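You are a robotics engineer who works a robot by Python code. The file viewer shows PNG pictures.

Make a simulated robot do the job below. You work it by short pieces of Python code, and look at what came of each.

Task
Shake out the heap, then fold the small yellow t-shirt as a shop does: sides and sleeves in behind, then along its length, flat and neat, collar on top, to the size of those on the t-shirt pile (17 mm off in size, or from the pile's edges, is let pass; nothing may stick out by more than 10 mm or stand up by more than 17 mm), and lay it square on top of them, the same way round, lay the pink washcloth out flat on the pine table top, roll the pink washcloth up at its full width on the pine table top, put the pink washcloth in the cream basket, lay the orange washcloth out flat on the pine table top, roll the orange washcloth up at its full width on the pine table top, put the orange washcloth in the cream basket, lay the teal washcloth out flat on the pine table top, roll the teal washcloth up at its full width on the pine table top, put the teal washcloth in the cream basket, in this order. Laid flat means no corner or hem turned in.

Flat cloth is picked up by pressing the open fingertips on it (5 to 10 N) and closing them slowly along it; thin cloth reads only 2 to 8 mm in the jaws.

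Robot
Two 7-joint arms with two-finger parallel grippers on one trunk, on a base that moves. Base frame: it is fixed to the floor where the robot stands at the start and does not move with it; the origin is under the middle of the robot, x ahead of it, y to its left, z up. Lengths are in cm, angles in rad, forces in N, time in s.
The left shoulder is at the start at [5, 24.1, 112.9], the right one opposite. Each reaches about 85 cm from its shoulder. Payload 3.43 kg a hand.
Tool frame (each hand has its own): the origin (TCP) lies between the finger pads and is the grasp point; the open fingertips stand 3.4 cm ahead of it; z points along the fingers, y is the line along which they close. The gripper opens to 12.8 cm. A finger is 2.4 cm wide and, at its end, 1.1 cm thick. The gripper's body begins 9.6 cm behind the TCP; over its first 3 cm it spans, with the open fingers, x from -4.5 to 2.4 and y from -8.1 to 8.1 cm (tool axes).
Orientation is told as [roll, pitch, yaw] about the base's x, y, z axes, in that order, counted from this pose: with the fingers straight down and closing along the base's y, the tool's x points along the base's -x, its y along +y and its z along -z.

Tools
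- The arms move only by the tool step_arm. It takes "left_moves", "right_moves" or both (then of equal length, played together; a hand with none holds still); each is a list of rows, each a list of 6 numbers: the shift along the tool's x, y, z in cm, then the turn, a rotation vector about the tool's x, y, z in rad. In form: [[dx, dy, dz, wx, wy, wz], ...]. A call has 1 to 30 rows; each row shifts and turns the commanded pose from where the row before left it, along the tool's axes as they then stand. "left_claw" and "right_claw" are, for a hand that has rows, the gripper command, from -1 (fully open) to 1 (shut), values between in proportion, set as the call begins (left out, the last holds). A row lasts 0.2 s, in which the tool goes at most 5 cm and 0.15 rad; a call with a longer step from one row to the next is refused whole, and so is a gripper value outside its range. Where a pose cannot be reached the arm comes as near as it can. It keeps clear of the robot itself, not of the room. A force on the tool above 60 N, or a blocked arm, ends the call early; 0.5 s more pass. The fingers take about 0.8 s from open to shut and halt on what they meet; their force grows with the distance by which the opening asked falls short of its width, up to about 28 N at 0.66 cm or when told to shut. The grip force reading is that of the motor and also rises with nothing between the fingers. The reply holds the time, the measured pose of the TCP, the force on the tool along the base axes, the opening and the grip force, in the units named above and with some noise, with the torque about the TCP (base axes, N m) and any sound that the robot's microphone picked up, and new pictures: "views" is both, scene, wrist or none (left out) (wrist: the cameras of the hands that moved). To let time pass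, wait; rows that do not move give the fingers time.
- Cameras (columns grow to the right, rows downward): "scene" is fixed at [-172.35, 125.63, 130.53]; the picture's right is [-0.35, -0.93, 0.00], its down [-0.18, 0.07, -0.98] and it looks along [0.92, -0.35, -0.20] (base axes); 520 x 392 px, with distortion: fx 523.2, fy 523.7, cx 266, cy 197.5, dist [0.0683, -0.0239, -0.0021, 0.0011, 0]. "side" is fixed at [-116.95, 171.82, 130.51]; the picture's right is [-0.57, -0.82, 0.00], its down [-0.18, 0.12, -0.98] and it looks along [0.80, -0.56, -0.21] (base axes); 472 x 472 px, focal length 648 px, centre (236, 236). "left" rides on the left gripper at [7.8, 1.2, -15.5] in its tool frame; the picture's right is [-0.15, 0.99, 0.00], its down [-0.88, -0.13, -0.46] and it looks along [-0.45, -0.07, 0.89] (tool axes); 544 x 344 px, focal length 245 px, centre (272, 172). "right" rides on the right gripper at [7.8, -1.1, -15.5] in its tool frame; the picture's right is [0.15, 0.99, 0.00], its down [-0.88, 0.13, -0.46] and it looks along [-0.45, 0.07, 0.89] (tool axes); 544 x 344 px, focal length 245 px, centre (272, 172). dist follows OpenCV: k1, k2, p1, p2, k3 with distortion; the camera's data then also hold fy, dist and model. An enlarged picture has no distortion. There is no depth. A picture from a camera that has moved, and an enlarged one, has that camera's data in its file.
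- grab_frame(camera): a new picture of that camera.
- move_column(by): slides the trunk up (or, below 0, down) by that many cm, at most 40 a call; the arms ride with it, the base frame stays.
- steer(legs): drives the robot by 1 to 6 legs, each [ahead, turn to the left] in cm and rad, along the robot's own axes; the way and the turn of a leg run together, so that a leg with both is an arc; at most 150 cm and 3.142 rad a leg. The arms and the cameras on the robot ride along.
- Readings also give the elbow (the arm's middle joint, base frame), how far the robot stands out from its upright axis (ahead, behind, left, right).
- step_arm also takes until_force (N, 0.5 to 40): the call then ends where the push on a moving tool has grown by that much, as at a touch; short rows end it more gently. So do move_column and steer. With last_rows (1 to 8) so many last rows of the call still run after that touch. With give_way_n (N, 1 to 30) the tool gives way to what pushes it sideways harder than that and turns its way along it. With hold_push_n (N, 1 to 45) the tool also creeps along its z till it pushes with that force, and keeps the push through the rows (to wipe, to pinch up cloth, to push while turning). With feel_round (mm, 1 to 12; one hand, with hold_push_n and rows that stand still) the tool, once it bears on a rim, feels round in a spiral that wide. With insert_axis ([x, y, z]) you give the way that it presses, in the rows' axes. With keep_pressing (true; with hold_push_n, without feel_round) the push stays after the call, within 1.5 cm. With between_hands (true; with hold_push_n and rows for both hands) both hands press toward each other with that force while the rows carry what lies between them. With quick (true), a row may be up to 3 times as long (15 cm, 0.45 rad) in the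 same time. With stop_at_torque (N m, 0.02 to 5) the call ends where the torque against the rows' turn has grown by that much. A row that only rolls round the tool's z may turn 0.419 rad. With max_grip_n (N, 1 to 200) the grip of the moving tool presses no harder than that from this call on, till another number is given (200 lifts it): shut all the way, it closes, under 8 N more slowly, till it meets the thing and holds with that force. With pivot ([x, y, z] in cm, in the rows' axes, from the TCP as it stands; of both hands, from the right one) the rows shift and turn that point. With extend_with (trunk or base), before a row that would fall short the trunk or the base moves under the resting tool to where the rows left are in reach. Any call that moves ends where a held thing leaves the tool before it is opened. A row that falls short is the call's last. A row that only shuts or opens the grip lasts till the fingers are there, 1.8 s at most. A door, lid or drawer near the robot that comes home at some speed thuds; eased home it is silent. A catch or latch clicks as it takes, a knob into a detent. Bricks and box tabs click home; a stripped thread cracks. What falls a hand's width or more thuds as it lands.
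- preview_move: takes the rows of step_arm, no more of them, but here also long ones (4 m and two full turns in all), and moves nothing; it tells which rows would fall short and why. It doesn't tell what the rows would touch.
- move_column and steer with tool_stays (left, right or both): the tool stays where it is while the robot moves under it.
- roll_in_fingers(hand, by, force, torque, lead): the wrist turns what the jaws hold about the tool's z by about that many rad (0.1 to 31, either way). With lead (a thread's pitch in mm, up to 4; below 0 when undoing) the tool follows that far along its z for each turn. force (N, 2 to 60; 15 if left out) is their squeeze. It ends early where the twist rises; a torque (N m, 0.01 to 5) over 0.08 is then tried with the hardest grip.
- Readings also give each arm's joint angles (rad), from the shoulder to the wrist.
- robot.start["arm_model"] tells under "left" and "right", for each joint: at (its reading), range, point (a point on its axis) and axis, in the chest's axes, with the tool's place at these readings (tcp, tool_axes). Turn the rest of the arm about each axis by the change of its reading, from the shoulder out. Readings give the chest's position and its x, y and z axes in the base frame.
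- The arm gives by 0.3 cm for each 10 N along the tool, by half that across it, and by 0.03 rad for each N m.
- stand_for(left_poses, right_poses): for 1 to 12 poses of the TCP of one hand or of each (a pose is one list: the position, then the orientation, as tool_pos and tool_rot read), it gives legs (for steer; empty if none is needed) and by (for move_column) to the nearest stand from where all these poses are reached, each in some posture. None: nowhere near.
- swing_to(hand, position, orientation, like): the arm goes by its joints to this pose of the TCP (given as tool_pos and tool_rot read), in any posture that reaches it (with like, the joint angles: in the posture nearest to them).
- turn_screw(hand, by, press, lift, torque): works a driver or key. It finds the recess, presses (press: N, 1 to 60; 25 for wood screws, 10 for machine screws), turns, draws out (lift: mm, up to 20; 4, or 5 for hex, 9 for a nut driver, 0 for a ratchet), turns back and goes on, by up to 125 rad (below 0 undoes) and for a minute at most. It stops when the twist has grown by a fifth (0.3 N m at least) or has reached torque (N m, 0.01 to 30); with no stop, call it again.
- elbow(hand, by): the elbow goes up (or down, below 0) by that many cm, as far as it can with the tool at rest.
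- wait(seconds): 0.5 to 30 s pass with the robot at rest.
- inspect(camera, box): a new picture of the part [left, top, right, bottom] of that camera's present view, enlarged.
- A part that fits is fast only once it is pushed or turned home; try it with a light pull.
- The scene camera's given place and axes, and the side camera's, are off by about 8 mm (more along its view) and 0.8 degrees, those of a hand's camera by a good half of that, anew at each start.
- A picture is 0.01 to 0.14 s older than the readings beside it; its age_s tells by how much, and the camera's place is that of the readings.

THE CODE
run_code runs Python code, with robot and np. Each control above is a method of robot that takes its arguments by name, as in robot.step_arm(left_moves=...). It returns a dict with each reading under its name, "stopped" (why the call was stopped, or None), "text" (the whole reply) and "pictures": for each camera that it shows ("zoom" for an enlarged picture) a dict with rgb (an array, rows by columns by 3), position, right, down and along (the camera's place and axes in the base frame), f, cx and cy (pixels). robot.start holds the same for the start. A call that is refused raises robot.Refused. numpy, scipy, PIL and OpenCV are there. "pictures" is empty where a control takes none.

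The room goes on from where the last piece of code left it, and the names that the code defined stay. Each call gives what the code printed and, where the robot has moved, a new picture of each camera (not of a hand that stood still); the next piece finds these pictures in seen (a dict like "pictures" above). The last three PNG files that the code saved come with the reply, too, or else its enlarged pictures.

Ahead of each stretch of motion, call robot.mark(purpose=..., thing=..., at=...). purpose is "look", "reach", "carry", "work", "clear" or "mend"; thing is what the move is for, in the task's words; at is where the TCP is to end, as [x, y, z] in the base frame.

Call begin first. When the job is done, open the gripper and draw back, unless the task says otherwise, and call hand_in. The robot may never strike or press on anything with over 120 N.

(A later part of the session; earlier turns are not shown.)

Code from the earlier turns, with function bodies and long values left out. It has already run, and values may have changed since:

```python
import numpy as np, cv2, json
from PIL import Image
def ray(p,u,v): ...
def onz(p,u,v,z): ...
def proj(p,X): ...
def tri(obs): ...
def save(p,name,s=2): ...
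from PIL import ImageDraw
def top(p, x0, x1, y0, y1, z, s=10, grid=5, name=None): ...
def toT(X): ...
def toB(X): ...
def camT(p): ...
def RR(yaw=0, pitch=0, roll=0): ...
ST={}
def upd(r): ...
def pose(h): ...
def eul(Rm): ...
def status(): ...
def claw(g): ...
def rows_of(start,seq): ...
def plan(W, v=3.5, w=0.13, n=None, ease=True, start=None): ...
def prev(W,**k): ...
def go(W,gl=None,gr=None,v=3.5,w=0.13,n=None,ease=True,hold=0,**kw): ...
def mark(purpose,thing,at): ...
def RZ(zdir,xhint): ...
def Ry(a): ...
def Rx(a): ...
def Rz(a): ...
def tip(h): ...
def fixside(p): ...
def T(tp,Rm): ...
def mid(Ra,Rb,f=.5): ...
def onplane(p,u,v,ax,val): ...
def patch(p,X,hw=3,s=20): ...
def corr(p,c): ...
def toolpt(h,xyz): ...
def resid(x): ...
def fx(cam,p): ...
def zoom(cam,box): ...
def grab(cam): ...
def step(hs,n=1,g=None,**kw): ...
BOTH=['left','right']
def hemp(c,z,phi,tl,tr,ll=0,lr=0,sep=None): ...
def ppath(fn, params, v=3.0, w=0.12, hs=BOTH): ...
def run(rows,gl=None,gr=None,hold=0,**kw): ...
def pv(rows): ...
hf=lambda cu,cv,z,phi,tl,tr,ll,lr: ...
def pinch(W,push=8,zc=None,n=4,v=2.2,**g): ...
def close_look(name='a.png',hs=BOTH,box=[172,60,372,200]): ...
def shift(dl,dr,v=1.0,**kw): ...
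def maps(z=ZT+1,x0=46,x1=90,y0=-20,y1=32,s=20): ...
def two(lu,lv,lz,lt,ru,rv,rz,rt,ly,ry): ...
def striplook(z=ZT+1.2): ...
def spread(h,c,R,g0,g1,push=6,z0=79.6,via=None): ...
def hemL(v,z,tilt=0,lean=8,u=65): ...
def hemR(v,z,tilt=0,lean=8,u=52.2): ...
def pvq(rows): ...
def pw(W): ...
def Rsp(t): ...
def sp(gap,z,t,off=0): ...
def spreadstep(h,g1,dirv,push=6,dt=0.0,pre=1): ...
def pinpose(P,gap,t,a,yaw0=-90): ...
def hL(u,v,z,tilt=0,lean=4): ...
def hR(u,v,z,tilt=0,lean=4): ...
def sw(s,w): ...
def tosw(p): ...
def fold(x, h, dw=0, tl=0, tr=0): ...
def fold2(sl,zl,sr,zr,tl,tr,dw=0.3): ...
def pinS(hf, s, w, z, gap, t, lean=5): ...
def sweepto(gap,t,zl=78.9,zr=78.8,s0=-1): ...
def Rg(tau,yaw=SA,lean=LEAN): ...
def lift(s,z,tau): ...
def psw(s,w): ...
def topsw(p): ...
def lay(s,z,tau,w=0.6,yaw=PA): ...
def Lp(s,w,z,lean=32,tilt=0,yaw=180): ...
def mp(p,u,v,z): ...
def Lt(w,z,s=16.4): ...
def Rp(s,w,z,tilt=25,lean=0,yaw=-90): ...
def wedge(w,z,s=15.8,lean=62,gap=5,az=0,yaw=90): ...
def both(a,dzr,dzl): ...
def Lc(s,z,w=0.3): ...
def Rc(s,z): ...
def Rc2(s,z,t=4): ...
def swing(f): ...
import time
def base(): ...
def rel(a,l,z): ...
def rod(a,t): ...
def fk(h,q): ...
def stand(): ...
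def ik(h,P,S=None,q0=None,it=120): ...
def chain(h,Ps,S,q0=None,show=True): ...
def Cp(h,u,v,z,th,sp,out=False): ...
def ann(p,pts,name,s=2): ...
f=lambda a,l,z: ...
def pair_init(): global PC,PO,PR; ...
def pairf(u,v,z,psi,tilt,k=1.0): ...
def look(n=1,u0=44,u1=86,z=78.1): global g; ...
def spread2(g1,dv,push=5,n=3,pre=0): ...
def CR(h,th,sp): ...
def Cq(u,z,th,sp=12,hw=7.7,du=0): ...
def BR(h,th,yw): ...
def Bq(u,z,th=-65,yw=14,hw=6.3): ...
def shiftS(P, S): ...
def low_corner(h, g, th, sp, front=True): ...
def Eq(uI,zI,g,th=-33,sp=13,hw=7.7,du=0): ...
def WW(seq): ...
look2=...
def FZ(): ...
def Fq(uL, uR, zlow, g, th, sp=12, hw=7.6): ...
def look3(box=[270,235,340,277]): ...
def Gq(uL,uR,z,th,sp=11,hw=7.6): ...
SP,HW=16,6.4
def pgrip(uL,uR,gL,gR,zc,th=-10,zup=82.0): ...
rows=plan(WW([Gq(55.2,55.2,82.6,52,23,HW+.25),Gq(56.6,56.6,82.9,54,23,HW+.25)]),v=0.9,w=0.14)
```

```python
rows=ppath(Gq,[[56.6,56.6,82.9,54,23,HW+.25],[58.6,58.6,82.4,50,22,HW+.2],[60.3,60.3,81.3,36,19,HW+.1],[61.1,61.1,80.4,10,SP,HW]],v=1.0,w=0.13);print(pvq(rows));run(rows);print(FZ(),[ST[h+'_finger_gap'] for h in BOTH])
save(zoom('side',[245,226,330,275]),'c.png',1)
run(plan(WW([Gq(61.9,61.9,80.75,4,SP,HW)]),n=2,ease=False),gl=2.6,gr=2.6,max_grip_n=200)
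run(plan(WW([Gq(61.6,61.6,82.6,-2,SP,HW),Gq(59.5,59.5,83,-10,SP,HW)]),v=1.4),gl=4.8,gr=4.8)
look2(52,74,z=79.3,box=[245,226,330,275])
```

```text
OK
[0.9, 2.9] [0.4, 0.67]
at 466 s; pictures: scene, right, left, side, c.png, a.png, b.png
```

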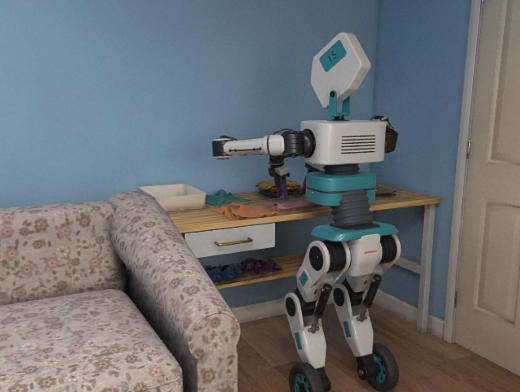

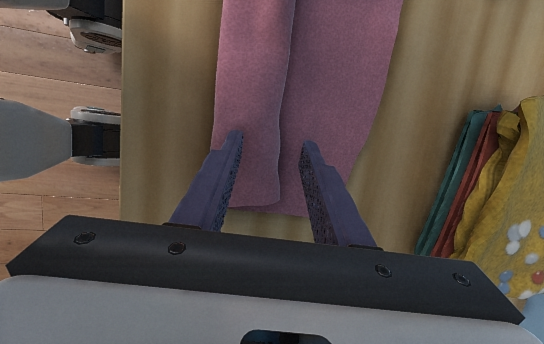

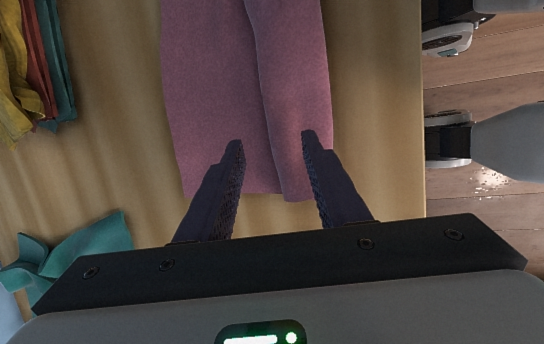

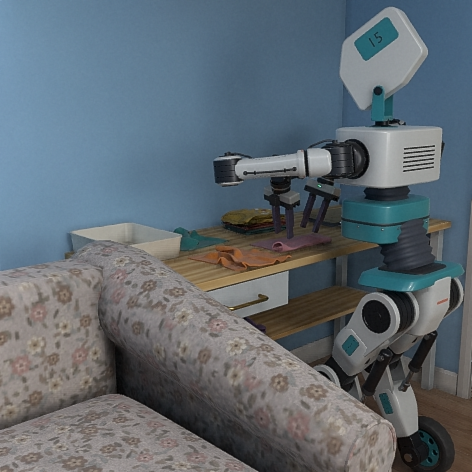

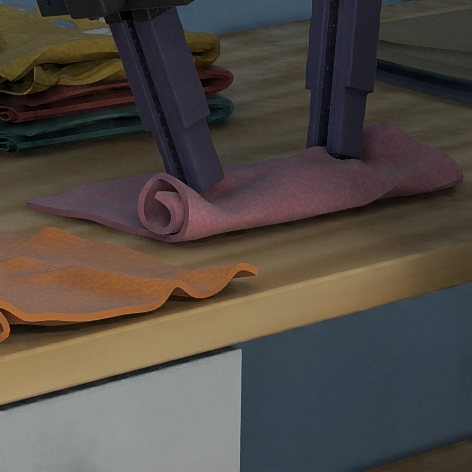

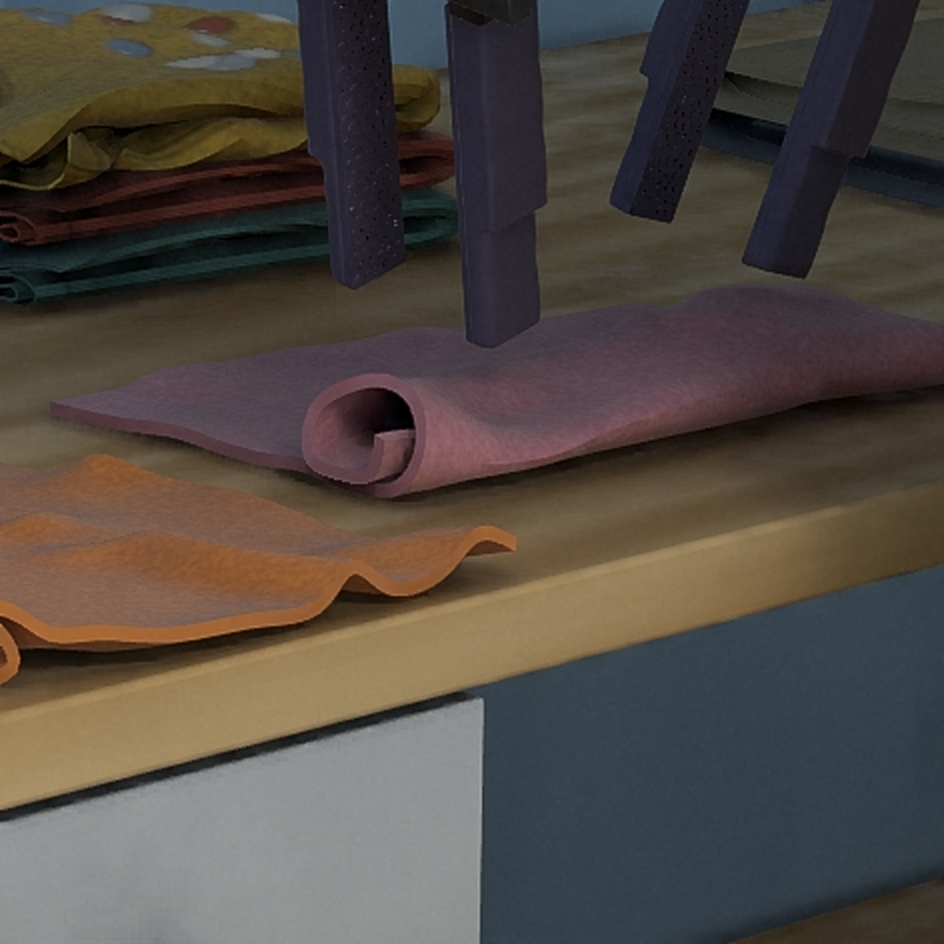

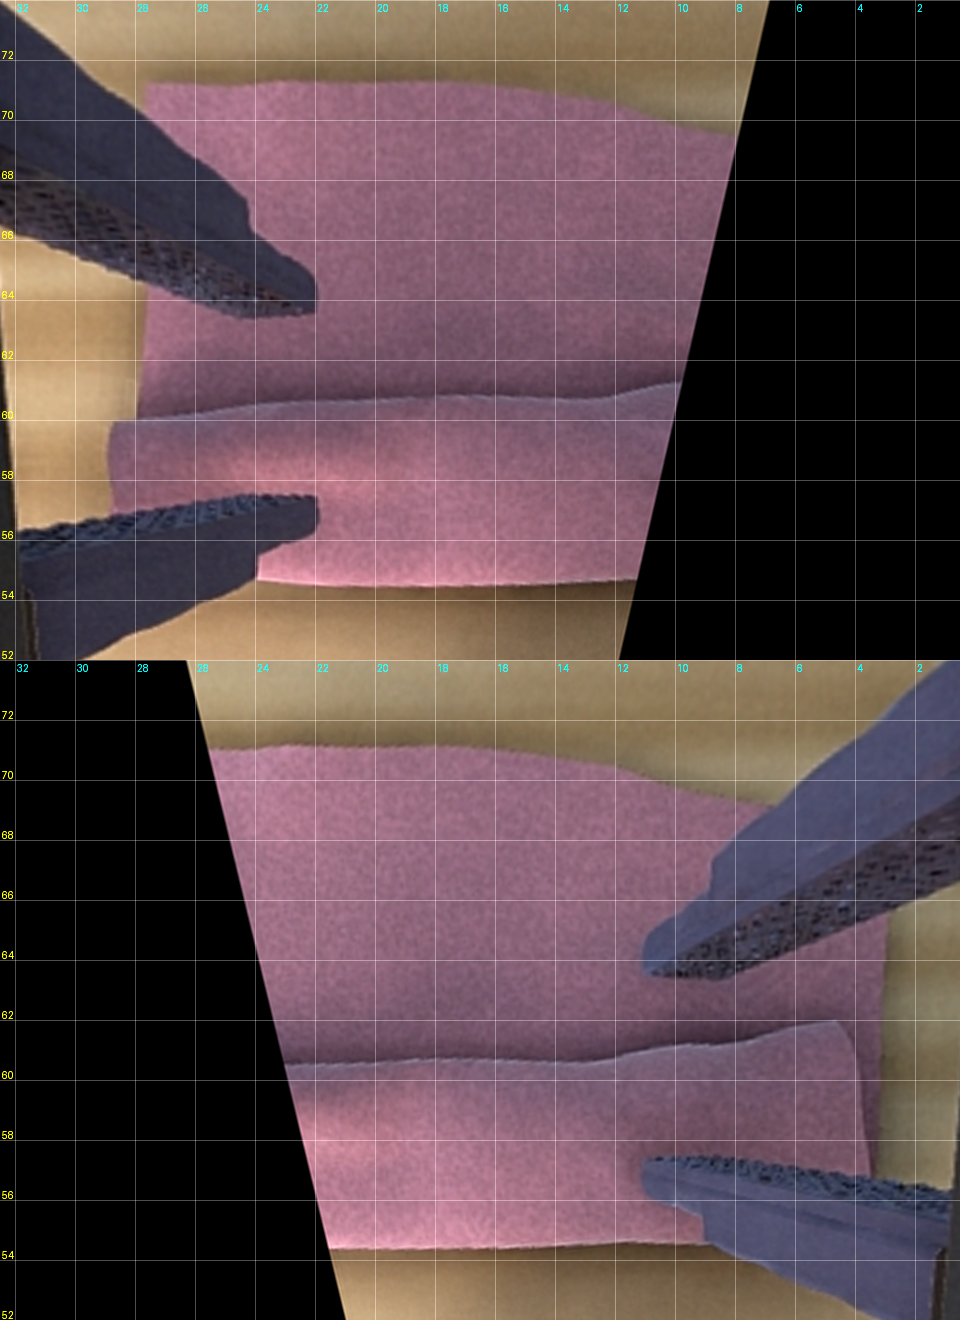

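```python
import copy
class Sim:
    def __init__(s,P,N=50,S=5,Ln=29.5):
        s.P=P;s.B=len(P);s.S=S;s.N=N;s.l=Ln/(N-1);s.t=.33;s.dt=3e-4;s.g=981.
        par=lambda k,d:np.repeat([p.get(k,d) for p in P],S)[:,None].astype(float)
        s.Bd=par('Lg',1.1)**3*s.g;s.Mf=par('Mf',.3)*s.g;s.mt=par('mt',.45);s.mc=par('mc',.7);s.mp=par('mp',1.2);s.G=par('G',30)*s.g
        M=s.B*S;s.X=np.tile(np.arange(N)*s.l+1j*s.t/2,(M,1));s.reset()
    def reset(s):
        M,N=s.X.shape;s.V=s.X*0;t=np.diff(s.X);s.pp=np.angle(t[:,1:]/t[:,:-1]);s.ph=s.pp.copy();s.st=np.zeros((M,N));s.sc=np.zeros((M,N,2));s.sf=np.zeros((2,M,N));s.n=0
        s.f=np.tile(np.array([0,20,3,0.]),(s.B,1));s.mask=np.array([0,0,1,0,0.]);s.fw=1.1
        i=np.arange(N)[:,None];j=np.arange(N-1)[None];s.adj=(j>=i-2)&(j<=i+1)
    def nb(s):
        X=s.X.astype(np.complex64);mid=(X[:,1:]+X[:,:-1])/2;D=mid[:,None,:]-X[:,:,None];tn=np.gradient(X,axis=1)
        d=np.abs(D)+s.adj*99;sd=(D*np.conj(tn)[:,:,None]).imag>0
        s.j=np.stack([np.argmin(d+99*sd,2),np.argmin(d+99*~sd,2)],2)
        ok=np.take_along_axis(d,s.j,2)<.95;ok[...,1]&=s.j[...,0]!=s.j[...,1];s.sc*=ok
        m,i,k=np.nonzero(ok);s.ci=m*s.N+i;s.cj=m*s.N+s.j[m,i,k];s.cs=(m*s.N+i)*2+k;s.cm=s.mc[m,0]
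    def fing(s,f):
        f=np.repeat(f,s.S,0);y=np.exp(-1j*np.radians(f[:,3:4]));c=f[:,0:1]+1j*f[:,1:2]
        return [(c+y*sg*(f[:,2:3]/2+s.fw/2),y) for sg in (-1,1)]
    def step(s,f1):
        X,V,l,dt=s.X,s.V,s.l,s.dt;k=2000*s.g*l;cd=300*l
        if s.n%15==0:s.nb()
        s.n+=1
        e=X[:,1:]-X[:,:-1];L=np.abs(e);t=e/L
        Ts=1200*s.g*(L/l-1)+250*l*((V[:,1:]-V[:,:-1])*t.conj()).real
        ph=np.angle(t[:,1:]*t[:,:-1].conj());py=.12*l;s.pp=np.clip(s.pp,ph-py,ph+py)
        Mo=np.zeros(X.shape);Mo[:,1:-1]=s.Bd*(ph+.01*(ph-s.ph)/dt)/l+s.Mf*(ph-s.pp)/py;s.ph=ph
        q=t*(Ts+1j*(Mo[:,:-1]-Mo[:,1:])/L);F=-1j*s.g*l-6*l*V;F[:,:-1]+=q;F[:,1:]-=q
        if s.S>1:
            X3=X.reshape(s.B,s.S,-1);tn=np.concatenate([t[:,:1],(t[:,1:]+t[:,:-1])/2,t[:,-1:]],1).reshape(X3.shape);tm=(tn[:,1:]+tn[:,:-1])/2;d=X3[:,1:]-X3[:,:-1]
            G=s.G.reshape(s.B,s.S,1)[:,1:];c=l/6.76*(G*(d*tm.conj()).real*tm+d*(.4*s.g+G*.03*np.abs(d)**2));F3=F.reshape(X3.shape);F3[:,:-1]+=c;F3[:,1:]-=c
        pen=s.t/2-X.imag;Nn=np.maximum(k*pen-cd*V.imag,0)*(pen>0);lim=s.mt*Nn/k;s.st=np.clip(s.st+V.real*dt,-lim,lim);F+=1j*Nn-k*s.st
        if len(s.ci):
            Xf,Vf=X.ravel(),V.ravel();a=Xf[s.cj];ee=Xf[s.cj+1]-a;r=Xf[s.ci]-a;w=np.clip((r/ee).real,0,1);r-=w*ee;d=np.abs(r)+1e-9;n=r/d
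            vr=(Vf[s.ci]-Vf[s.cj]*(1-w)-Vf[s.cj+1]*w)*n.conj();pen=s.t-d;Nn=.5*np.maximum(k*pen-cd*vr.real,0)*(pen>0);lim=s.cm*Nn/(k/2)
            sc=s.sc.reshape(-1);x=np.clip(sc[s.cs]+vr.imag*dt,-lim,lim);sc[s.cs]=x;fc=n*(Nn-1j*k/2*x)
            ii=np.r_[s.ci,s.cj,s.cj+1];ff=np.r_[fc,-fc*(1-w),-fc*w];F+=(np.bincount(ii,ff.real,X.size)+1j*np.bincount(ii,ff.imag,X.size)).reshape(X.shape)
        rows=np.nonzero(np.tile(s.mask,s.B))[0];A=s.fing(s.f);Bn=s.fing(f1);s.f=f1;Xr=X[rows]
        for m in range(2):
            c,y=A[m][0][rows],A[m][1][rows];p=(Xr-c)*y.conj();r=p-(np.clip(p.real,-s.fw/2+.15,s.fw/2-.15)+1j*np.clip(p.imag,.15,13));d=np.abs(r)+1e-9;pen=.15+s.t/2-d
            if pen.max()<=0: s.sf[m]=0;continue
            n=r/d*y;vr=(V[rows]-(Bn[m][0][rows]+p*Bn[m][1][rows]-Xr)/dt)*n.conj();Nn=np.maximum(k*pen-cd*vr.real,0)*(pen>0);lim=s.mp[rows]*Nn/k
            x=np.clip(s.sf[m][rows]+vr.imag*dt,-lim,lim);s.sf[m][rows]=x;F[rows]+=n*(Nn-1j*k*x)
        s.V=V+F*(dt/l);s.X=X+s.V*dt
    def move(s,*fs,v=9.):
        for f in fs:
            f=np.broadcast_to(np.stack(np.broadcast_arrays(*f),-1),(s.B,4)).astype(float);f0=s.f.copy();d=f-f0
            n=max(60,int((np.hypot(d[:,0],d[:,1])+abs(d[:,2])/2+abs(d[:,3])/40).max()/v/s.dt))
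            for i in range(n): s.step(f0+d*(i+1)/n)
    def put(s,f): s.f=np.broadcast_to(np.stack(np.broadcast_arrays(*f),-1),(s.B,4)).astype(float).copy()
    def rest(s,T=.25):
        for i in range(int(T/s.dt)): s.step(s.f)
    def turns(s): t=np.diff(s.X);return (np.angle(t[:,1:]/t[:,:-1]).sum(1)/2/np.pi).reshape(s.B,s.S)
    def box(s,st=2):
        o=[]
        for X in s.X[min(st,s.S-1)::s.S]:
            cum=np.cumsum(np.angle(np.diff(X)[1:]/np.diff(X)[:-1]));r=np.argmin(X.real);m=X[:r+1]
            o.append([X.real.min()-s.t/2,m.real.max()+s.t/2,m.imag.max()+s.t/2])
        return np.array(o).T
    def pic(s,W=13,sc=14):
        I=Image.new('RGB',(int(W*sc)*s.B,int(5.6*sc)),'white')
        for b in range(s.B):
            J=Image.new('RGB',(int(W*sc),I.size[1]),'white');d=ImageDraw.Draw(J);u0=s.X[b*s.S:(b+1)*s.S].real.min()-1.5;P=lambda z:[((x.real-u0)*sc,(5.3-x.imag)*sc) for x in z]
            for c,y in s.fing(s.f): c,y=c[b*s.S,0],y[b*s.S,0];d.polygon(P([c+y*p for p in (-s.fw/2,s.fw/2,s.fw/2+9j,-s.fw/2+9j)]),fill=(200,200,215))
            for st,col in ([(4,'green'),(0,'blue'),(2,'red')] if s.S>1 else [(0,'red')]): d.line(P(s.X[b*s.S+st]),fill=col,width=2)
            d.line(P([u0,u0+W]),fill='black');d.text((W*sc-70,0),' '.join('%.1f'%x for x in -s.turns()[b][::2]),fill='black');d.text((0,0),'%.1f'%(u0+1.5),fill='black');I.paste(J,(b*int(W*sc),0))
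        return np.array(I)
def film(fr,name='a.png'): Image.fromarray(np.vstack(fr)).save(name)
def shape(s,segs):
    # segs: (length, turn) from the hem on; ends flat on the table
    ss=(np.arange(s.N-1)+.5)*s.l;kn=np.r_[0,np.cumsum([a for a,b in segs])];an=np.r_[0,np.cumsum([b for a,b in segs])];th=np.radians(np.interp(ss,kn,an-an[-1]))
    X=np.r_[0,np.cumsum(s.l*np.exp(1j*th))];X=X-X.real.min()-1j*X[-1].imag+1j*s.t/2+s.t/2;s.X=np.tile(X,(s.B*s.S,1));s.reset()
PS=[dict(Lg=1.1,Mf=.15),dict(Lg=1.1,Mf=.4),dict(Lg=.95,Mf=.25),dict(Lg=1.1,Mf=.4,mt=.3,mc=.9),dict(Lg=.95,Mf=.25,mt=.6,mc=.5),dict(Lg=.85,Mf=.4)]
t0=time.time();s=Sim(PS);shape(s,[(1.8,0),(3,175)]);fr=[s.pic()];s.rest(.5);fr.append(s.pic());print(s.box().round(1),time.time()-t0);film(fr);s_fold=copy.deepcopy(s)
```

```text
[[-0.5 -0.4 -0.5 -0.4 -0.5 -0.5]
 [ 2.6  2.7  2.7  2.7  2.7  2.8]
 [ 1.3  1.4  1.1  1.4  1.1  1.1]] 0.7327423095703125
at 466 s; pictures: a.png
```

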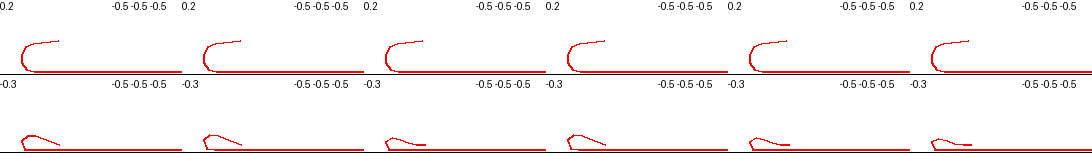

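```python
Sim.turns=lambda s:(-np.angle(np.diff(s.X)[:,1:]/np.diff(s.X)[:,:-1]).sum(1)/2/np.pi).reshape(s.B,s.S)
PS=[dict(Lg=1.2,Mf=.15),dict(Lg=1.2,Mf=.5),dict(Lg=1.35,Mf=.2),dict(Lg=1.35,Mf=.6,mt=.3,mc=.9),dict(Lg=1.5,Mf=.5,mt=.6,mc=.5),dict(Lg=1.5,Mf=1.0)]
t0=time.time();s=Sim(PS);shape(s,[(1.4,0),(3.6,175)]);s.rest(.5);fr=[s.pic()];print(s.box().round(1));s_fold=copy.deepcopy(s)
def FF(uf,zl,g,th):
    t=np.radians(th);zf=zl+(1.1*np.sin(t) if th>0 else 0)
    return (uf-g/2*np.cos(t),zf+g/2*np.sin(t),g,th)
r,f,hh=s.box();s.put(FF(f+.7,3,4.6,-2));s.move(FF(f+.7,.42,4.6,-2),FF(f-.2,.42,3,-2),FF(f-.8,.42,2,6));fr.append(s.pic())
s.move(FF(f-.9,.5,1.3,18),FF(f-.6,.62,1.3,38),FF(f,.7,1.3,54));fr.append(s.pic());s_curl=copy.deepcopy(s)
s.move(FF(f+1.5,.7,2,44),FF(f+4.1,.6,3,25));s.rest(.2);fr.append(s.pic())
s=copy.deepcopy(s_fold);shape(s,[(2.2,0),(2,180),(2.3,0),(2.6,180)]);s.rest(.4);fr.append(s.pic());r,f,hh=s.box();print(s.box().round(1));s_core=copy.deepcopy(s)
s.put((r+3.3,3,3,0));s.move((r+3.3,1.25,3,0),(r+6.5,1.25,3,0));fr.append(s.pic())
film(fr);print(time.time()-t0)
```

```text
[[-0.6 -0.6 -3.8 -3.8 -3.8 -3.8]
 [ 2.2  2.2 -3.5 -3.5 -3.5 -3.5]
 [ 1.4  1.4  0.7  0.6  0.3  0.3]]
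[[-0.1 -0.  -0.1 -0.  -0.  -0. ]
 [ 4.1  4.1  4.   4.1  3.9  4. ]
 [ 2.   2.   2.3  2.1  2.4  2.2]]
4.716822862625122
at 466 s; pictures: a.png
```

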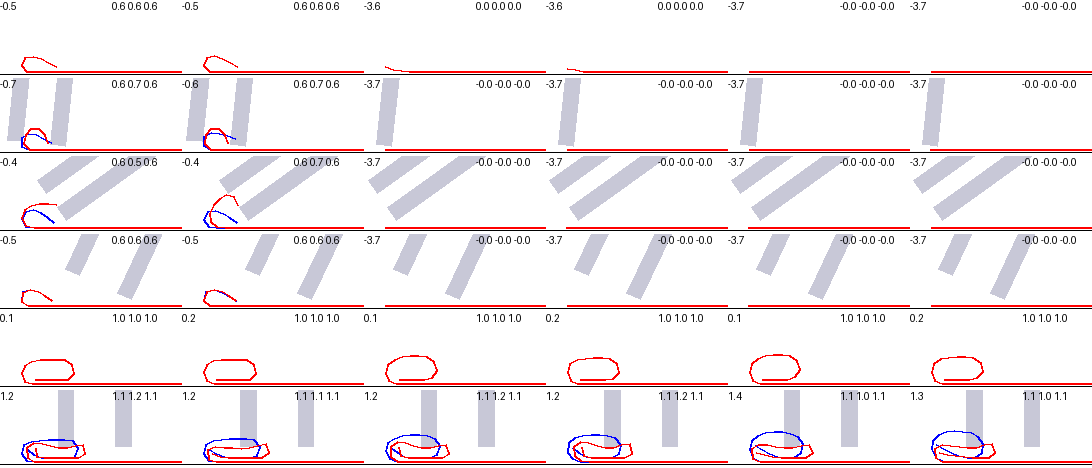

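```python
PS=[dict(Lg=1.2,Mf=.6,G=80),dict(Lg=1.2,Mf=1.1,G=80,mt=.3,mc=.9),dict(Lg=1.1,Mf=1.0,G=80,mt=.2,mc=.8),dict(Lg=1.2,Mf=.7,G=150,mt=.25,mc=1.1),dict(Lg=1.25,Mf=1.3,G=150,mt=.4,mc=.7),dict(Lg=1.15,Mf=.5,G=40,mt=.2,mc=.6)]
t0=time.time();s=Sim(PS,N=37);shape(s,[(1.3,0),(3.9,185)]);s.rest(.5);fr=[s.pic()];print(s.box().round(1));s_fold=copy.deepcopy(s)
r,f,hh=s.box();s.put(FF(f+.7,3,4.6,-2));s.move(FF(f+.7,.42,4.6,-2),FF(f-.2,.42,3,-2),FF(f-.8,.42,2,6));fr.append(s.pic())
s.move(FF(f-.9,.5,1.1,18),FF(f-.6,.62,1.1,38),FF(f,.7,1.1,54));fr.append(s.pic());s_curl=copy.deepcopy(s)
s.move(FF(f+1.5,.7,2,44),FF(f+4.1,.6,3,25));s.rest(.2);fr.append(s.pic())
s=copy.deepcopy(s_fold);shape(s,[(2.2,0),(1.8,180),(2.6,0),(2.2,180),(3.5,0),(1.2,-35),(2.2,70),(1.2,-35)]);s.rest(.4);fr.append(s.pic());r,f,hh=s.box();print(s.box().round(1));s_core=copy.deepcopy(s)
s.put((r+3.3,3,3,0));s.move((r+3.3,1.3,3,0),(r+6.5,1.3,3,0));fr.append(s.pic())
film(fr);print(time.time()-t0)
```

```text
[[-0.6 -0.5 -0.6 -0.6 -0.5 -0.6]
 [ 2.6  2.6  2.6  2.5  2.6  2.6]
 [ 1.4  1.5  1.4  1.4  1.5  1.4]]
[[ 5.9 -0.6  5.5 -0.6  6.   5.3]
 [ 7.7 -0.3  7.4 -0.3  9.   7.5]
 [ 2.   0.4  1.9  0.3  2.4  1.8]]
4.533603191375732
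at 466 s; pictures: a.png
```

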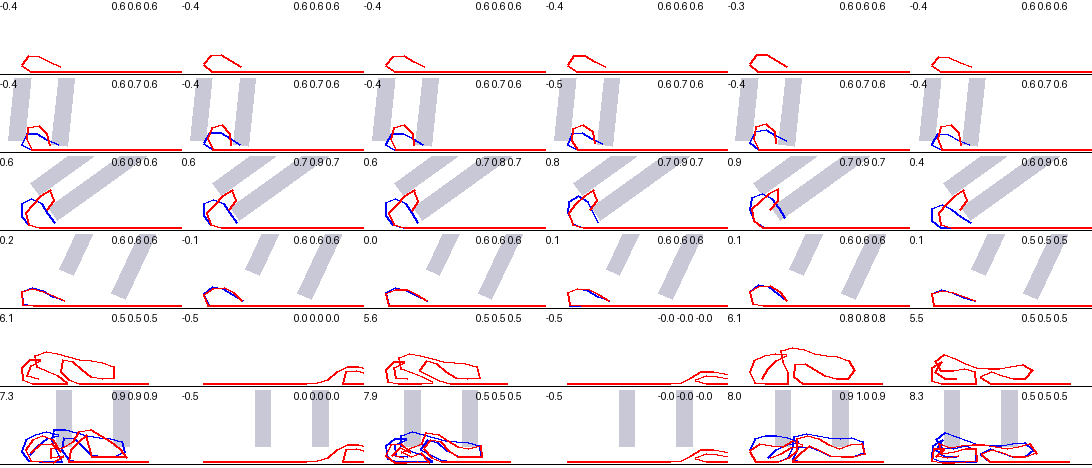

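```python
Sim.turns=lambda s:np.angle(np.diff(s.X)[:,1:]/np.diff(s.X)[:,:-1]).sum(1).reshape(s.B,s.S)/2/np.pi
PS=[dict(Lg=1.2,Mf=.6,G=300),dict(Lg=1.2,Mf=1.1,G=100,mt=.3,mc=.9),dict(Lg=1.1,Mf=1.0,G=300,mt=.2,mc=.8),dict(Lg=1.2,Mf=.7,G=600,mt=.25,mc=1.1),dict(Lg=1.25,Mf=1.3,G=300,mt=.4,mc=.7),dict(Lg=1.15,Mf=.5,G=100,mt=.2,mc=.6)]
t0=time.time();s=Sim(PS,N=45);fr=[]
shape(s,[(2.2,0),(1.8,180),(2.6,0),(2.2,180),(3.5,0),(1.2,30),(2.2,-60),(1.2,30)]);s.rest(.4);fr.append(s.pic());r,f,hh=s.box();print(s.box().round(1));s_core=copy.deepcopy(s)
s.put((r+3.3,3,3,0));s.move((r+3.3,1.3,3,0),(r+6.5,1.3,3,0));fr.append(s.pic())
# small core, long inclined finger, four contacts
shape(s,[(1.4,0),(1.9,180),(1.3,0),(2.4,180)]);s.rest(.4);fr.append(s.pic());print(s.box().round(1));s_small=copy.deepcopy(s)
def palm(s,phi,ind,trav,fr,mask=(0,1,0,1,0),grow=0.0):
    s.mask=np.array(mask,float);s.fw=1.2;r,f,hh=s.box(1);p=np.radians(phi);c=(r+f)/2;R=hh/2
    a=np.array([np.cos(p),-np.sin(p)]);n=np.array([np.sin(p),np.cos(p)])
    X=s.X[1::s.S];sup=(X.real*n[0]+X.imag*n[1]);sup=np.where(X.real<f[:,None]+.1,sup,-9);k=sup.argmax(1);P=X[np.arange(s.B),k]
    u0=P.real+n[0]*(s.t/2+1.2-ind)+a[0]*.5;z0=P.imag+n[1]*(s.t/2+1.2-ind)+a[1]*.5;th=-(90-phi)
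    s.put((u0,z0+1.5,0,th));s.move((u0,z0,0,th))
    for i in (1,2):
        d=trav*i/2;s.move((u0+d*(1+a[0]),z0+d*(a[1]+grow),0,th));fr.append(s.pic())
    s.move((u0+d*(1+a[0]),z0+2.5,0,th));s.put((0,20,0,0));s.rest(.2);fr.append(s.pic())
s=copy.deepcopy(s_small);palm(s,20,.35,3.2,fr,grow=.06);palm(s,20,.35,4,fr,grow=.06)
film(fr);print(time.time()-t0)
```

```text
[[-0.1 -0.2 -0.2 -0.1 -0.1 -0.1]
 [ 3.9  3.9  3.9  3.9  3.9  3.9]
 [ 2.   1.9  1.8  2.   1.9  1.9]]
[[-0.1 -0.1 -0.1 -0.  -0.1 -0.1]
 [ 2.7  2.8  2.8  2.8  2.8  2.7]
 [ 2.1  2.   1.9  2.   2.   2. ]]
6.667604923248291
at 466 s; pictures: a.png
```

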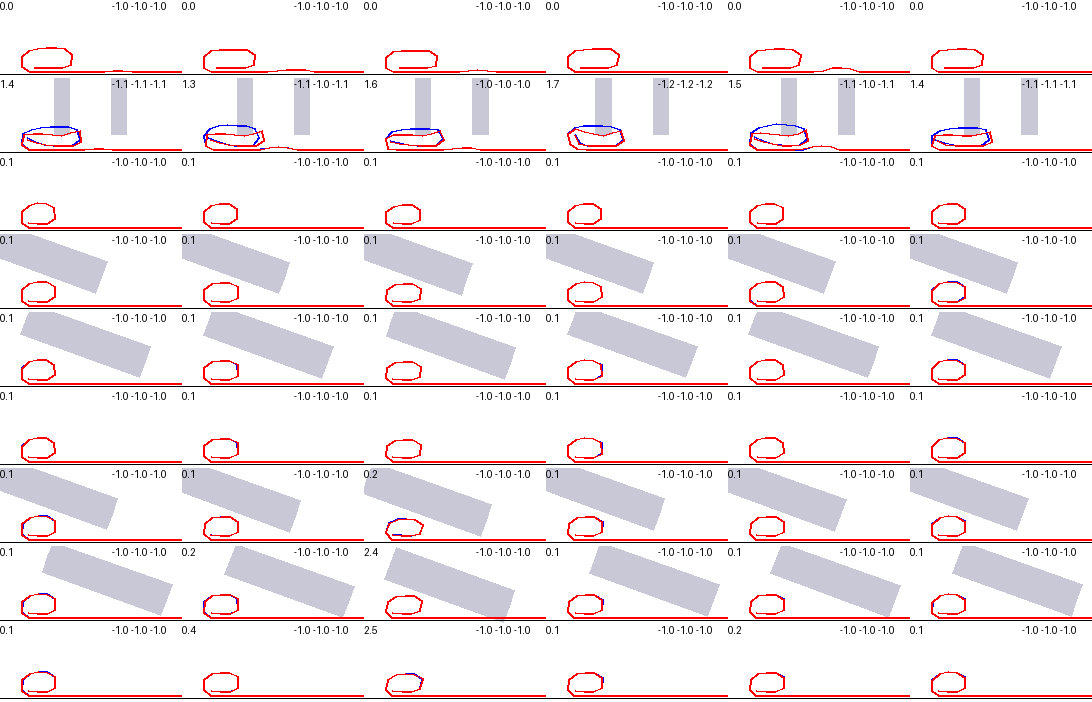

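```python
_pic=Sim.pic
def tips(s,ind,fr,mask=(0,1,0,1,0),fw=1.2,gap=0,trav=None,slope=0,st=1,pre=.3):
    s.mask=np.array(mask,float);s.fw=fw;r,f,hh=s.box(st);half=fw+gap/2
    u0=r+.35*(f-r)-half+pre;z0=hh-ind;trav=trav or 2*(2*half+.3*(f-r).mean())
    s.put((u0,z0+1.2,gap,0));s.move((u0,z0,gap,0),(u0+trav/2,z0+slope*trav/2,gap,0));fr.append(s.pic());s.move((u0+trav,z0+slope*trav,gap,0),(u0+trav+.5,z0+1.5,gap,0));s.put((0,20,0,0));s.rest(.2);fr.append(s.pic())
    print((s.box(0)[1]-s.box(0)[0]).round(1),s.box(0)[2].round(1),s.turns()[:,0].round(2))
t0=time.time();fr=[]
s=copy.deepcopy(s_small)
for i in range(6): tips(s,.6,fr,slope=.02)
film(fr);print(time.time()-t0)
```

```text
[3.8 3.7 3.5 3.1 3.8 3.8] [2.  2.1 1.9 2.  2.1 2. ] [1.03 1.09 1.02 1.06 1.03 1.03]
[4.9 4.5 4.1 3.4 5.4 5.4] [1.9 2.2 1.9 2.  1.9 1.8] [1.04 1.26 1.01 1.06 1.01 1.03]
[5.4 4.6 4.5 3.8 7.2 6.1] [2.3 2.2 1.8 2.  1.7 1.6] [1.37 1.62 1.01 1.05 1.   1.02]
[5.4 4.6 4.8 3.9 8.5 6.8] [2.1 2.2 1.7 2.  1.7 1.6] [1.51 1.6  1.01 1.05 1.01 1.02]
[5.5 4.5 5.2 4.  9.5 7.1] [2.  2.3 1.8 1.9 1.7 1.7] [1.6  1.67 1.01 1.05 1.02 1.03]
[ 5.6  4.5  5.3  4.2 10.   7.4] [2.1 2.3 1.7 1.9 1.7 1.7] [1.49 1.68 1.01 1.05 1.02 1.03]
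14.487867832183838
at 466 s; pictures: a.png
```

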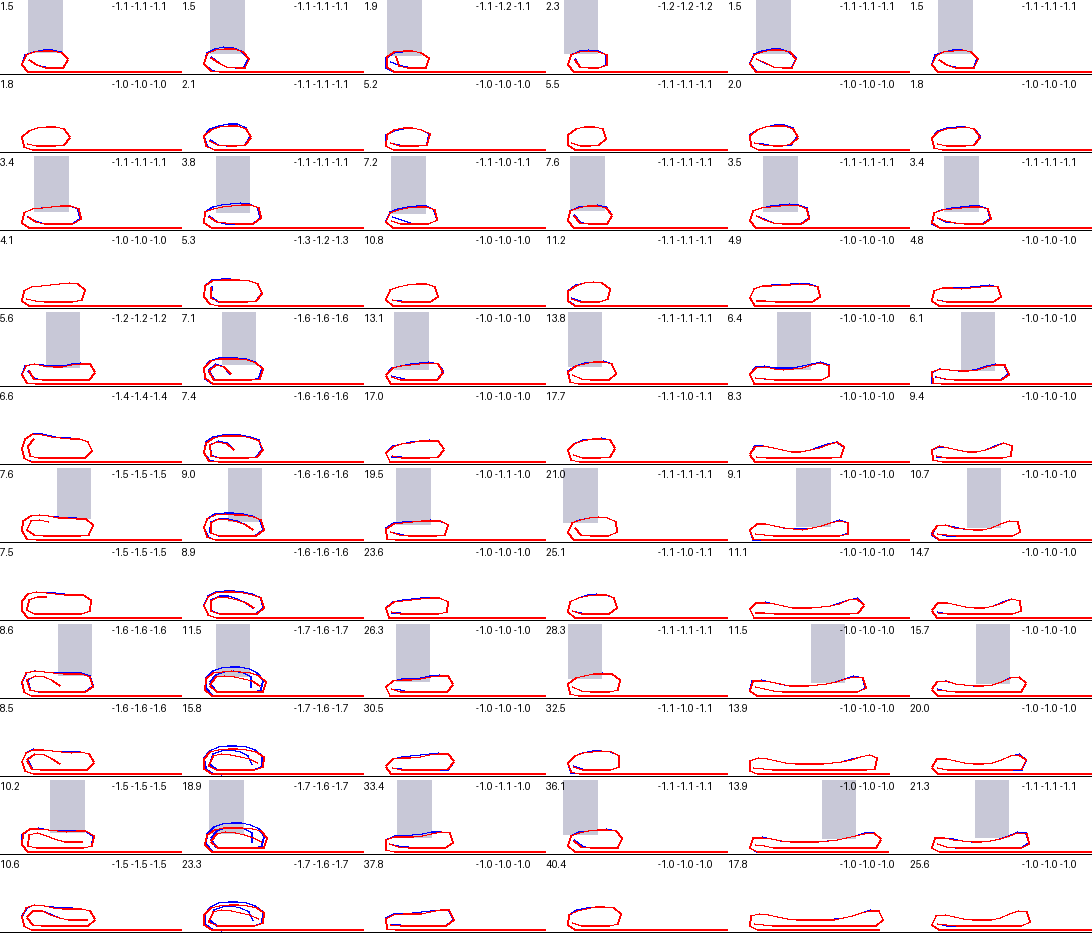

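```python
def gripN(s):
    rows=np.nonzero(np.tile(s.mask,s.B))[0];o=[]
    for (c,y),sg in zip(s.fing(s.f),(1,-1)):
        p=(s.X[rows]-c[rows])*y[rows].conj();r=p-(np.clip(p.real,-s.fw/2+.15,s.fw/2-.15)+1j*np.clip(p.imag,.15,13));d=np.abs(r)+1e-9
        o.append((np.maximum(.15+s.t/2-d,0)*sg*r.real/d).sum(1)*2000*s.l)
    return np.minimum(*o).reshape(s.B,-1).max(1)
def shut(s,lim=90,v=7,dth=0,dz=0,du=0):
    # per cm of closing: dth, dz, du
    for i in range(4000):
        act=(gripN(s)<lim)&(s.f[:,2]>.3) if i%4==0 else act
        if not act.any() and i>20: break
        s.step(s.f+act[:,None]*np.array([du,dz,-1,dth])*v*s.dt)
def rep(s): print('w',(s.box(0)[1]-s.box(0)[0]).round(1),'h',s.box(0)[2].round(1),'turns',s.turns()[:,0].round(2),s.turns()[:,4].round(2),'u',s.box(0)[0].round(1))
def cdeep(s,fr,slip=1.0,show=True):
    s.mask=np.array([0,0,1,0,0.]);s.fw=1.1;r,f,hh=s.box(2);c=(r+f)/2;g=f-r+1.2
    s.put((c,4,g,0));s.move((c,.5,g,0));shut(s,dth=5,dz=.15);g=s.f[:,2].copy();uf=s.f[:,0]+g/2
    if show: fr.append(s.pic())
    s.move(FF(uf,.8,g,30),FF(uf+.6,.6,g,54))
    if show: fr.append(s.pic())
    mp=s.mp.copy();s.mp=mp*slip
    s.move(FF(uf+.8,.5,g+1.2,54),FF(uf+5,.6,g+1.2,54));s.mp=mp;s.put((0,20,0,0));s.rest(.2);fr.append(s.pic());rep(s)
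t0=time.time()
for nm,sl in [('a.png',1),('b.png',.2)]:
    fr=[];s=copy.deepcopy(s_small);rep(s)
    for i in range(6): cdeep(s,fr,sl,show=i<2)
    film(fr,nm)
print(time.time()-t0)
```

```text
w [2.8 2.8 2.9 2.8 2.8 2.8] h [2.1 2.  1.9 2.  2.  2. ] turns [1.02 1.01 1.01 1.01 1.01 1.02] [1.02 1.01 1.01 1.01 1.01 1.02] u [-0.1 -0.1 -0.1 -0.  -0.1 -0.1]
w [3.7 3.2 3.3 3.7 3.3 3.2] h [1.6 2.3 2.3 1.6 2.1 2.3] turns [0.56 1.   1.   0.57 0.63 1.  ] [0.56 1.   1.   0.57 0.63 1.  ] u [-2.1  0.2 -0.  -2.1 -1.9 -0.1]
w [3.3 3.5 4.  3.3 3.1 4.1] h [1.4 2.4 1.8 1.6 1.8 1.4] turns [0.56 1.   0.59 0.59 0.62 0.52] [0.56 1.   0.59 0.59 0.62 0.52] u [-2.6  0.7 -1.6 -2.2 -2.3 -1.8]
w [2.8 3.7 4.1 3.3 2.9 4.1] h [1.5 2.5 1.6 1.6 1.7 1.3] turns [0.58 1.   0.55 0.59 0.6  0.5 ] [0.58 1.   0.55 0.59 0.6  0.5 ] u [-2.9  1.  -1.8 -2.5 -2.7 -1.9]
w [2.6 3.9 4.  3.1 2.7 4. ] h [1.4 2.6 1.4 1.5 1.7 1.3] turns [0.57 1.03 0.53 0.59 0.56 0.5 ] [0.57 1.03 0.53 0.59 0.56 0.5 ] u [-3.3  1.5 -2.1 -2.7 -3.1 -2. ]
w [0.3 4.1 3.4 2.7 0.3 3.9] h [0.3 2.6 1.5 1.6 0.4 1.4] turns [-0.    1.03  0.55  0.59  0.01  0.51] [-0.    1.03  0.55  0.59  0.01  0.51] u [-6.2  1.9 -2.4 -2.8 -6.2 -2.1]
w [0.3 4.2 3.1 2.7 0.3 3.8] h [0.3 2.6 1.5 1.5 0.4 1.4] turns [-0.    1.03  0.56  0.58  0.01  0.51] [-0.    1.03  0.56  0.58  0.01  0.51] u [-6.2  2.6 -2.9 -3.2 -6.2 -2.1]
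w [2.8 2.8 2.9 2.8 2.8 2.8] h [2.1 2.  1.9 2.  2.  2. ] turns [1.02 1.01 1.01 1.01 1.01 1.02] [1.02 1.01 1.01 1.01 1.01 1.02] u [-0.1 -0.1 -0.1 -0.  -0.1 -0.1]
w [3.6 3.2 3.2 3.  3.  3.2] h [1.6 2.3 2.3 2.3 2.3 2.3] turns [0.56 1.   1.   1.   1.   1.  ] [0.56 1.   1.   1.   1.   1.  ] u [-2.1  0.1 -0.  -0.3  0.  -0.1]
w [3.4 3.4 3.3 3.7 3.2 3.5] h [1.4 2.4 2.4 1.6 2.5 2.3] turns [0.54 1.   1.   0.56 1.   1.  ] [0.54 1.   1.   0.56 1.   1.  ] u [-2.5  0.6  0.4 -2.1  0.5  0.1]
w [2.9 3.5 3.6 3.2 3.4 3.7] h [1.4 2.5 2.4 1.6 2.6 2.3] turns [0.57 1.02 1.04 0.6  1.   1.  ] [0.57 1.02 1.04 0.6  1.   1.  ] u [-2.8  1.   0.9 -2.6  0.8  0.3]
w [2.6 3.8 3.9 2.8 3.4 3.8] h [1.3 2.6 2.5 1.5 2.7 2.2] turns [0.57 1.03 1.03 0.58 1.   1.  ] [0.57 1.03 1.03 0.58 1.   1.  ] u [-3.4  1.7  1.2 -2.8  1.   0.6]
w [0.3 4.  4.1 2.7 3.7 4.1] h [0.3 2.6 2.5 1.4 2.7 2.2] turns [0.   1.03 1.03 0.57 1.03 1.  ] [0.   1.03 1.03 0.57 1.03 1.  ] u [-6.3  2.3  1.7 -3.2  1.6  0.7]
w [0.3 4.3 4.4 0.3 3.9 4.2] h [0.3 2.6 2.3 0.3 2.8 2.2] turns [0.   1.02 1.03 0.   1.03 1.  ] [0.   1.02 1.03 0.   1.03 1.  ] u [-6.3  2.9  2.5 -6.3  1.8  0.8]
36.98106288909912
at 466 s; pictures: a.png, b.png
```

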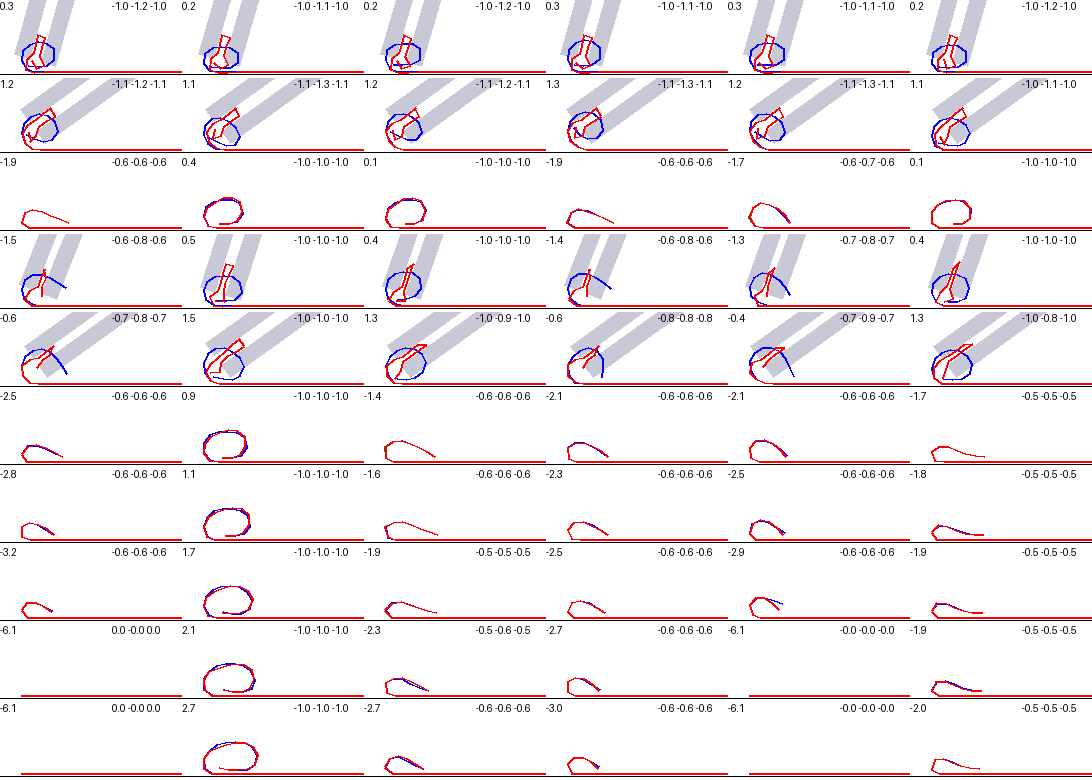

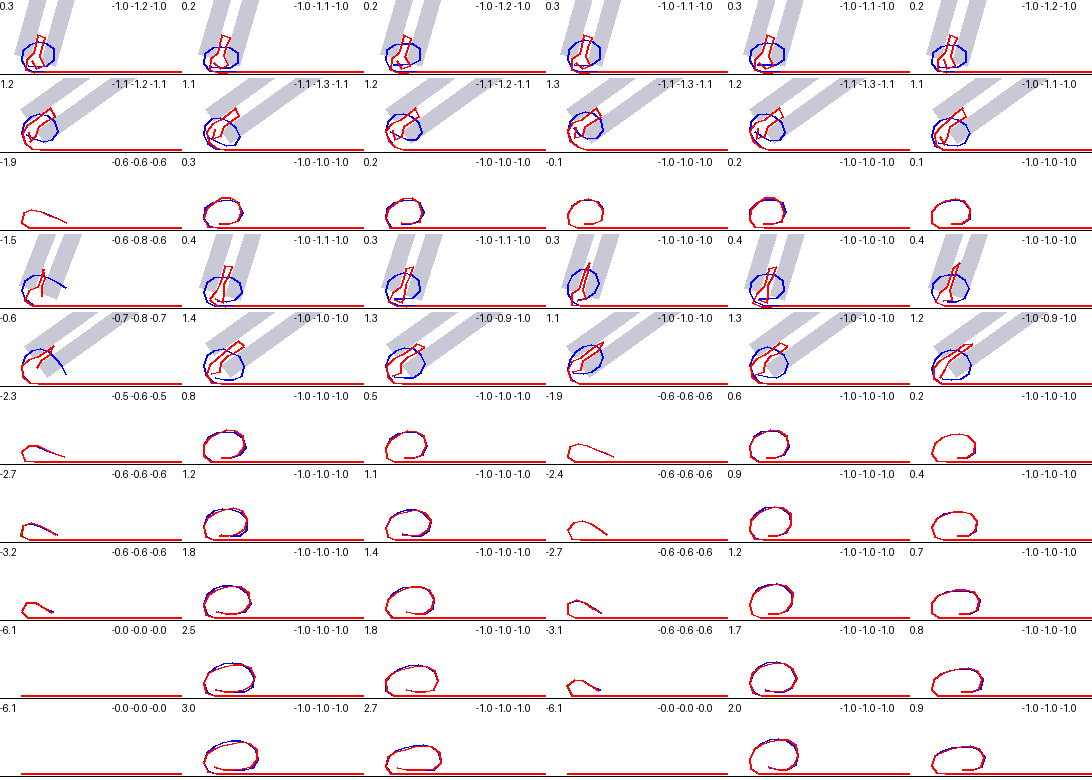

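```python
def pflip(s,fr,th0=-10,a=.35,zr=.55,H=.85,D=.95,th1=50,the=10,ze=None,show=True,mask=(0,0,1,0,0),lim=90):
    s.mask=np.array(mask,float);s.fw=1.1;r,f,hh=s.box(2);r0,f0,h0=s.box(0);w=np.maximum(f0-r0,f-r);t=np.radians(-th0)
    uf=f-a*(f-r);zr_=zr+1.1*np.sin(t);g=(uf-r+.9)/np.cos(t);cu=uf-g/2*np.cos(t);cz=zr_+g/2*np.sin(t)
    nl=np.floor(s.turns()[:,2]*2+1.3);zend=np.maximum(nl*s.t+.15,zr_+.4*np.sin(t))
    s.put((cu,cz+2.5,g,th0));s.move((cu,cz,g,th0));shut(s,lim=lim,dz=(zend-cz)/(g-1));g=s.f[:,2].copy();u,z=s.f[:,0].copy(),s.f[:,1].copy()
    if show: fr.append(s.pic())
    R=w-.8;pu=u+R*.55;ze=nl*s.t+1.0 if ze is None else ze
    s.move((u+.1*R,.6+.6*H*R+.4*z,g,(th0+th1)/2),(pu,1+H*R,g,th1))
    if show: fr.append(s.pic())
    s.move((pu+.6*D*R,.7+.8*H*R,g,th1),(pu+D*R,ze,g,the))
    if show: fr.append(s.pic())
    s.move((pu+D*R+1,ze+.3,g+2,the*.4),(pu+D*R+1,ze+3,g+3,0));s.put((0,20,0,0));s.rest(.2);fr.append(s.pic());rep(s)
PS=[dict(Lg=1.2,Mf=.7,G=300),dict(Lg=1.2,Mf=1.1,G=100,mt=.3,mc=.9),dict(Lg=1.1,Mf=1.0,G=300,mt=.25,mc=.8),dict(Lg=1.15,Mf=1.6,G=300,mt=.3,mc=1.0),dict(Lg=1.25,Mf=1.3,G=300,mt=.4,mc=.7),dict(Lg=1.1,Mf=.8,G=100,mt=.3,mc=.6)]
s=Sim(PS,N=45);shape(s,[(2.3,0),(1.7,180),(2.0,0),(2.3,180)]);s.rest(.3);s_mid=copy.deepcopy(s);t0=time.time()
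for nm,kw in [('a.png',dict()),('b.png',dict(th0=-30,a=.5,zr=.1))]:
    s=copy.deepcopy(s_mid);fr=[s.pic()];rep(s)
    for i in range(3): pflip(s,fr,**kw)
    film(fr,nm)
print(time.time()-t0)
```

```text
w [3.6 3.6 3.6 3.6 3.6 3.6] h [1.9 1.8 1.8 1.8 1.8 1.8] turns [1.02 1.02 1.01 1.01 1.02 1.01] [1.02 1.02 1.01 1.01 1.02 1.01] u [-0. -0. -0. -0. -0. -0.]
Traceback (most recent call last):
  File "code186", line 17, in <module>
    for i in range(3): pflip(s,fr,**kw)
                       ~~~~~^^^^^^^^^^^
  File "code186", line 5, in pflip
    s.put((cu,cz+2.5,g,th0));s.move((cu,cz,g,th0));shut(s,lim=lim,dz=(zend-cz)/(g-1));g=s.f[:,2].copy();u,z=s.f[:,0].copy(),s.f[:,1].copy()
                                                   ~~~~^^^^^^^^^^^^^^^^^^^^^^^^^^^^^^
  File "code185", line 12, in shut
    s.step(s.f+act[:,None]*np.array([du,dz,-1,dth])*v*s.dt)
                           ~~~~~~~~^^^^^^^^^^^^^^^^
ValueError: setting an array element with a sequence. The requested array has an inhomogeneous shape after 1 dimensions. The detected shape was (4,) + inhomogeneous part.
at 466 s; pictures: none, as the robot has not moved
```

```python
def shut(s,lim=90,v=7,dth=0,dz=0,du=0):
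    D=np.broadcast_to(np.stack(np.broadcast_arrays(du,dz,-1.,dth),-1),(s.B,4))
    for i in range(5000):
        act=(gripN(s)<lim)&(s.f[:,2]>.3) if i%4==0 else act
        if not act.any() and i>20: break
        s.step(s.f+act[:,None]*D*v*s.dt)
t0=time.time()
for nm,kw in [('a.png',dict()),('b.png',dict(th0=-30,a=.5,zr=.1))]:
    s=copy.deepcopy(s_mid);fr=[s.pic()];rep(s)
    for i in range(3): pflip(s,fr,**kw)
    film(fr,nm)
print(time.time()-t0)
```

```text
w [3.6 3.6 3.6 3.6 3.6 3.6] h [1.9 1.8 1.8 1.8 1.8 1.8] turns [1.02 1.02 1.01 1.01 1.02 1.01] [1.02 1.02 1.01 1.01 1.02 1.01] u [-0. -0. -0. -0. -0. -0.]
w [4.2 4.  4.3 4.  4.2 4.4] h [2.2 2.4 2.3 2.7 2.6 2. ] turns [1.05 1.06 1.09 1.02 1.03 1.05] [1.05 1.06 1.09 1.02 1.03 1.05] u [1.4 1.4 1.7 1.6 1.7 1.7]
w [4.6 4.3 4.7 4.3 4.5 5.4] h [2.6 2.9 2.7 3.1 3.  1.8] turns [1.4  1.34 1.4  1.33 1.35 1.08] [1.4  1.34 1.4  1.33 1.35 1.08] u [4.2 4.1 4.4 4.3 4.6 3.7]
w [5.1 4.8 5.3 4.8 5.1 5.5] h [2.2 2.5 2.3 2.7 2.6 2.3] turns [1.59 1.67 1.68 1.68 1.65 1.58] [1.59 1.67 1.68 1.68 1.65 1.58] u [7.  6.6 7.6 6.8 7.6 7.7]
w [3.6 3.6 3.6 3.6 3.6 3.6] h [1.9 1.8 1.8 1.8 1.8 1.8] turns [1.02 1.02 1.01 1.01 1.02 1.01] [1.02 1.02 1.01 1.01 1.02 1.01] u [-0. -0. -0. -0. -0. -0.]
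w [3.3 3.2 3.2 3.1 3.2 3.3] h [2.7 2.8 2.6 2.8 2.8 2.6] turns [1.42 1.42 1.46 1.41 1.42 1.44] [1.42 1.42 1.46 1.41 1.42 1.44] u [2.  2.1 2.1 2.2 2.2 2.1]
w [3.8 3.2 3.5 3.2 3.4 3.5] h [2.4 2.6 2.5 2.8 2.7 2.4] turns [1.61 1.68 1.67 1.67 1.61 1.65] [1.61 1.68 1.67 1.67 1.61 1.65] u [3.7 3.5 3.2 3.4 3.6 3.5]
w [3.9 3.1 3.6 3.2 3.5 3.6] h [2.3 2.8 2.8 2.9 3.  2.3] turns [1.59 1.99 2.   1.98 1.92 1.63] [1.59 1.99 2.   1.98 1.92 1.63] u [3.3 5.2 5.  5.2 5.6 3.3]
26.443395137786865
at 466 s; pictures: a.png, b.png
```

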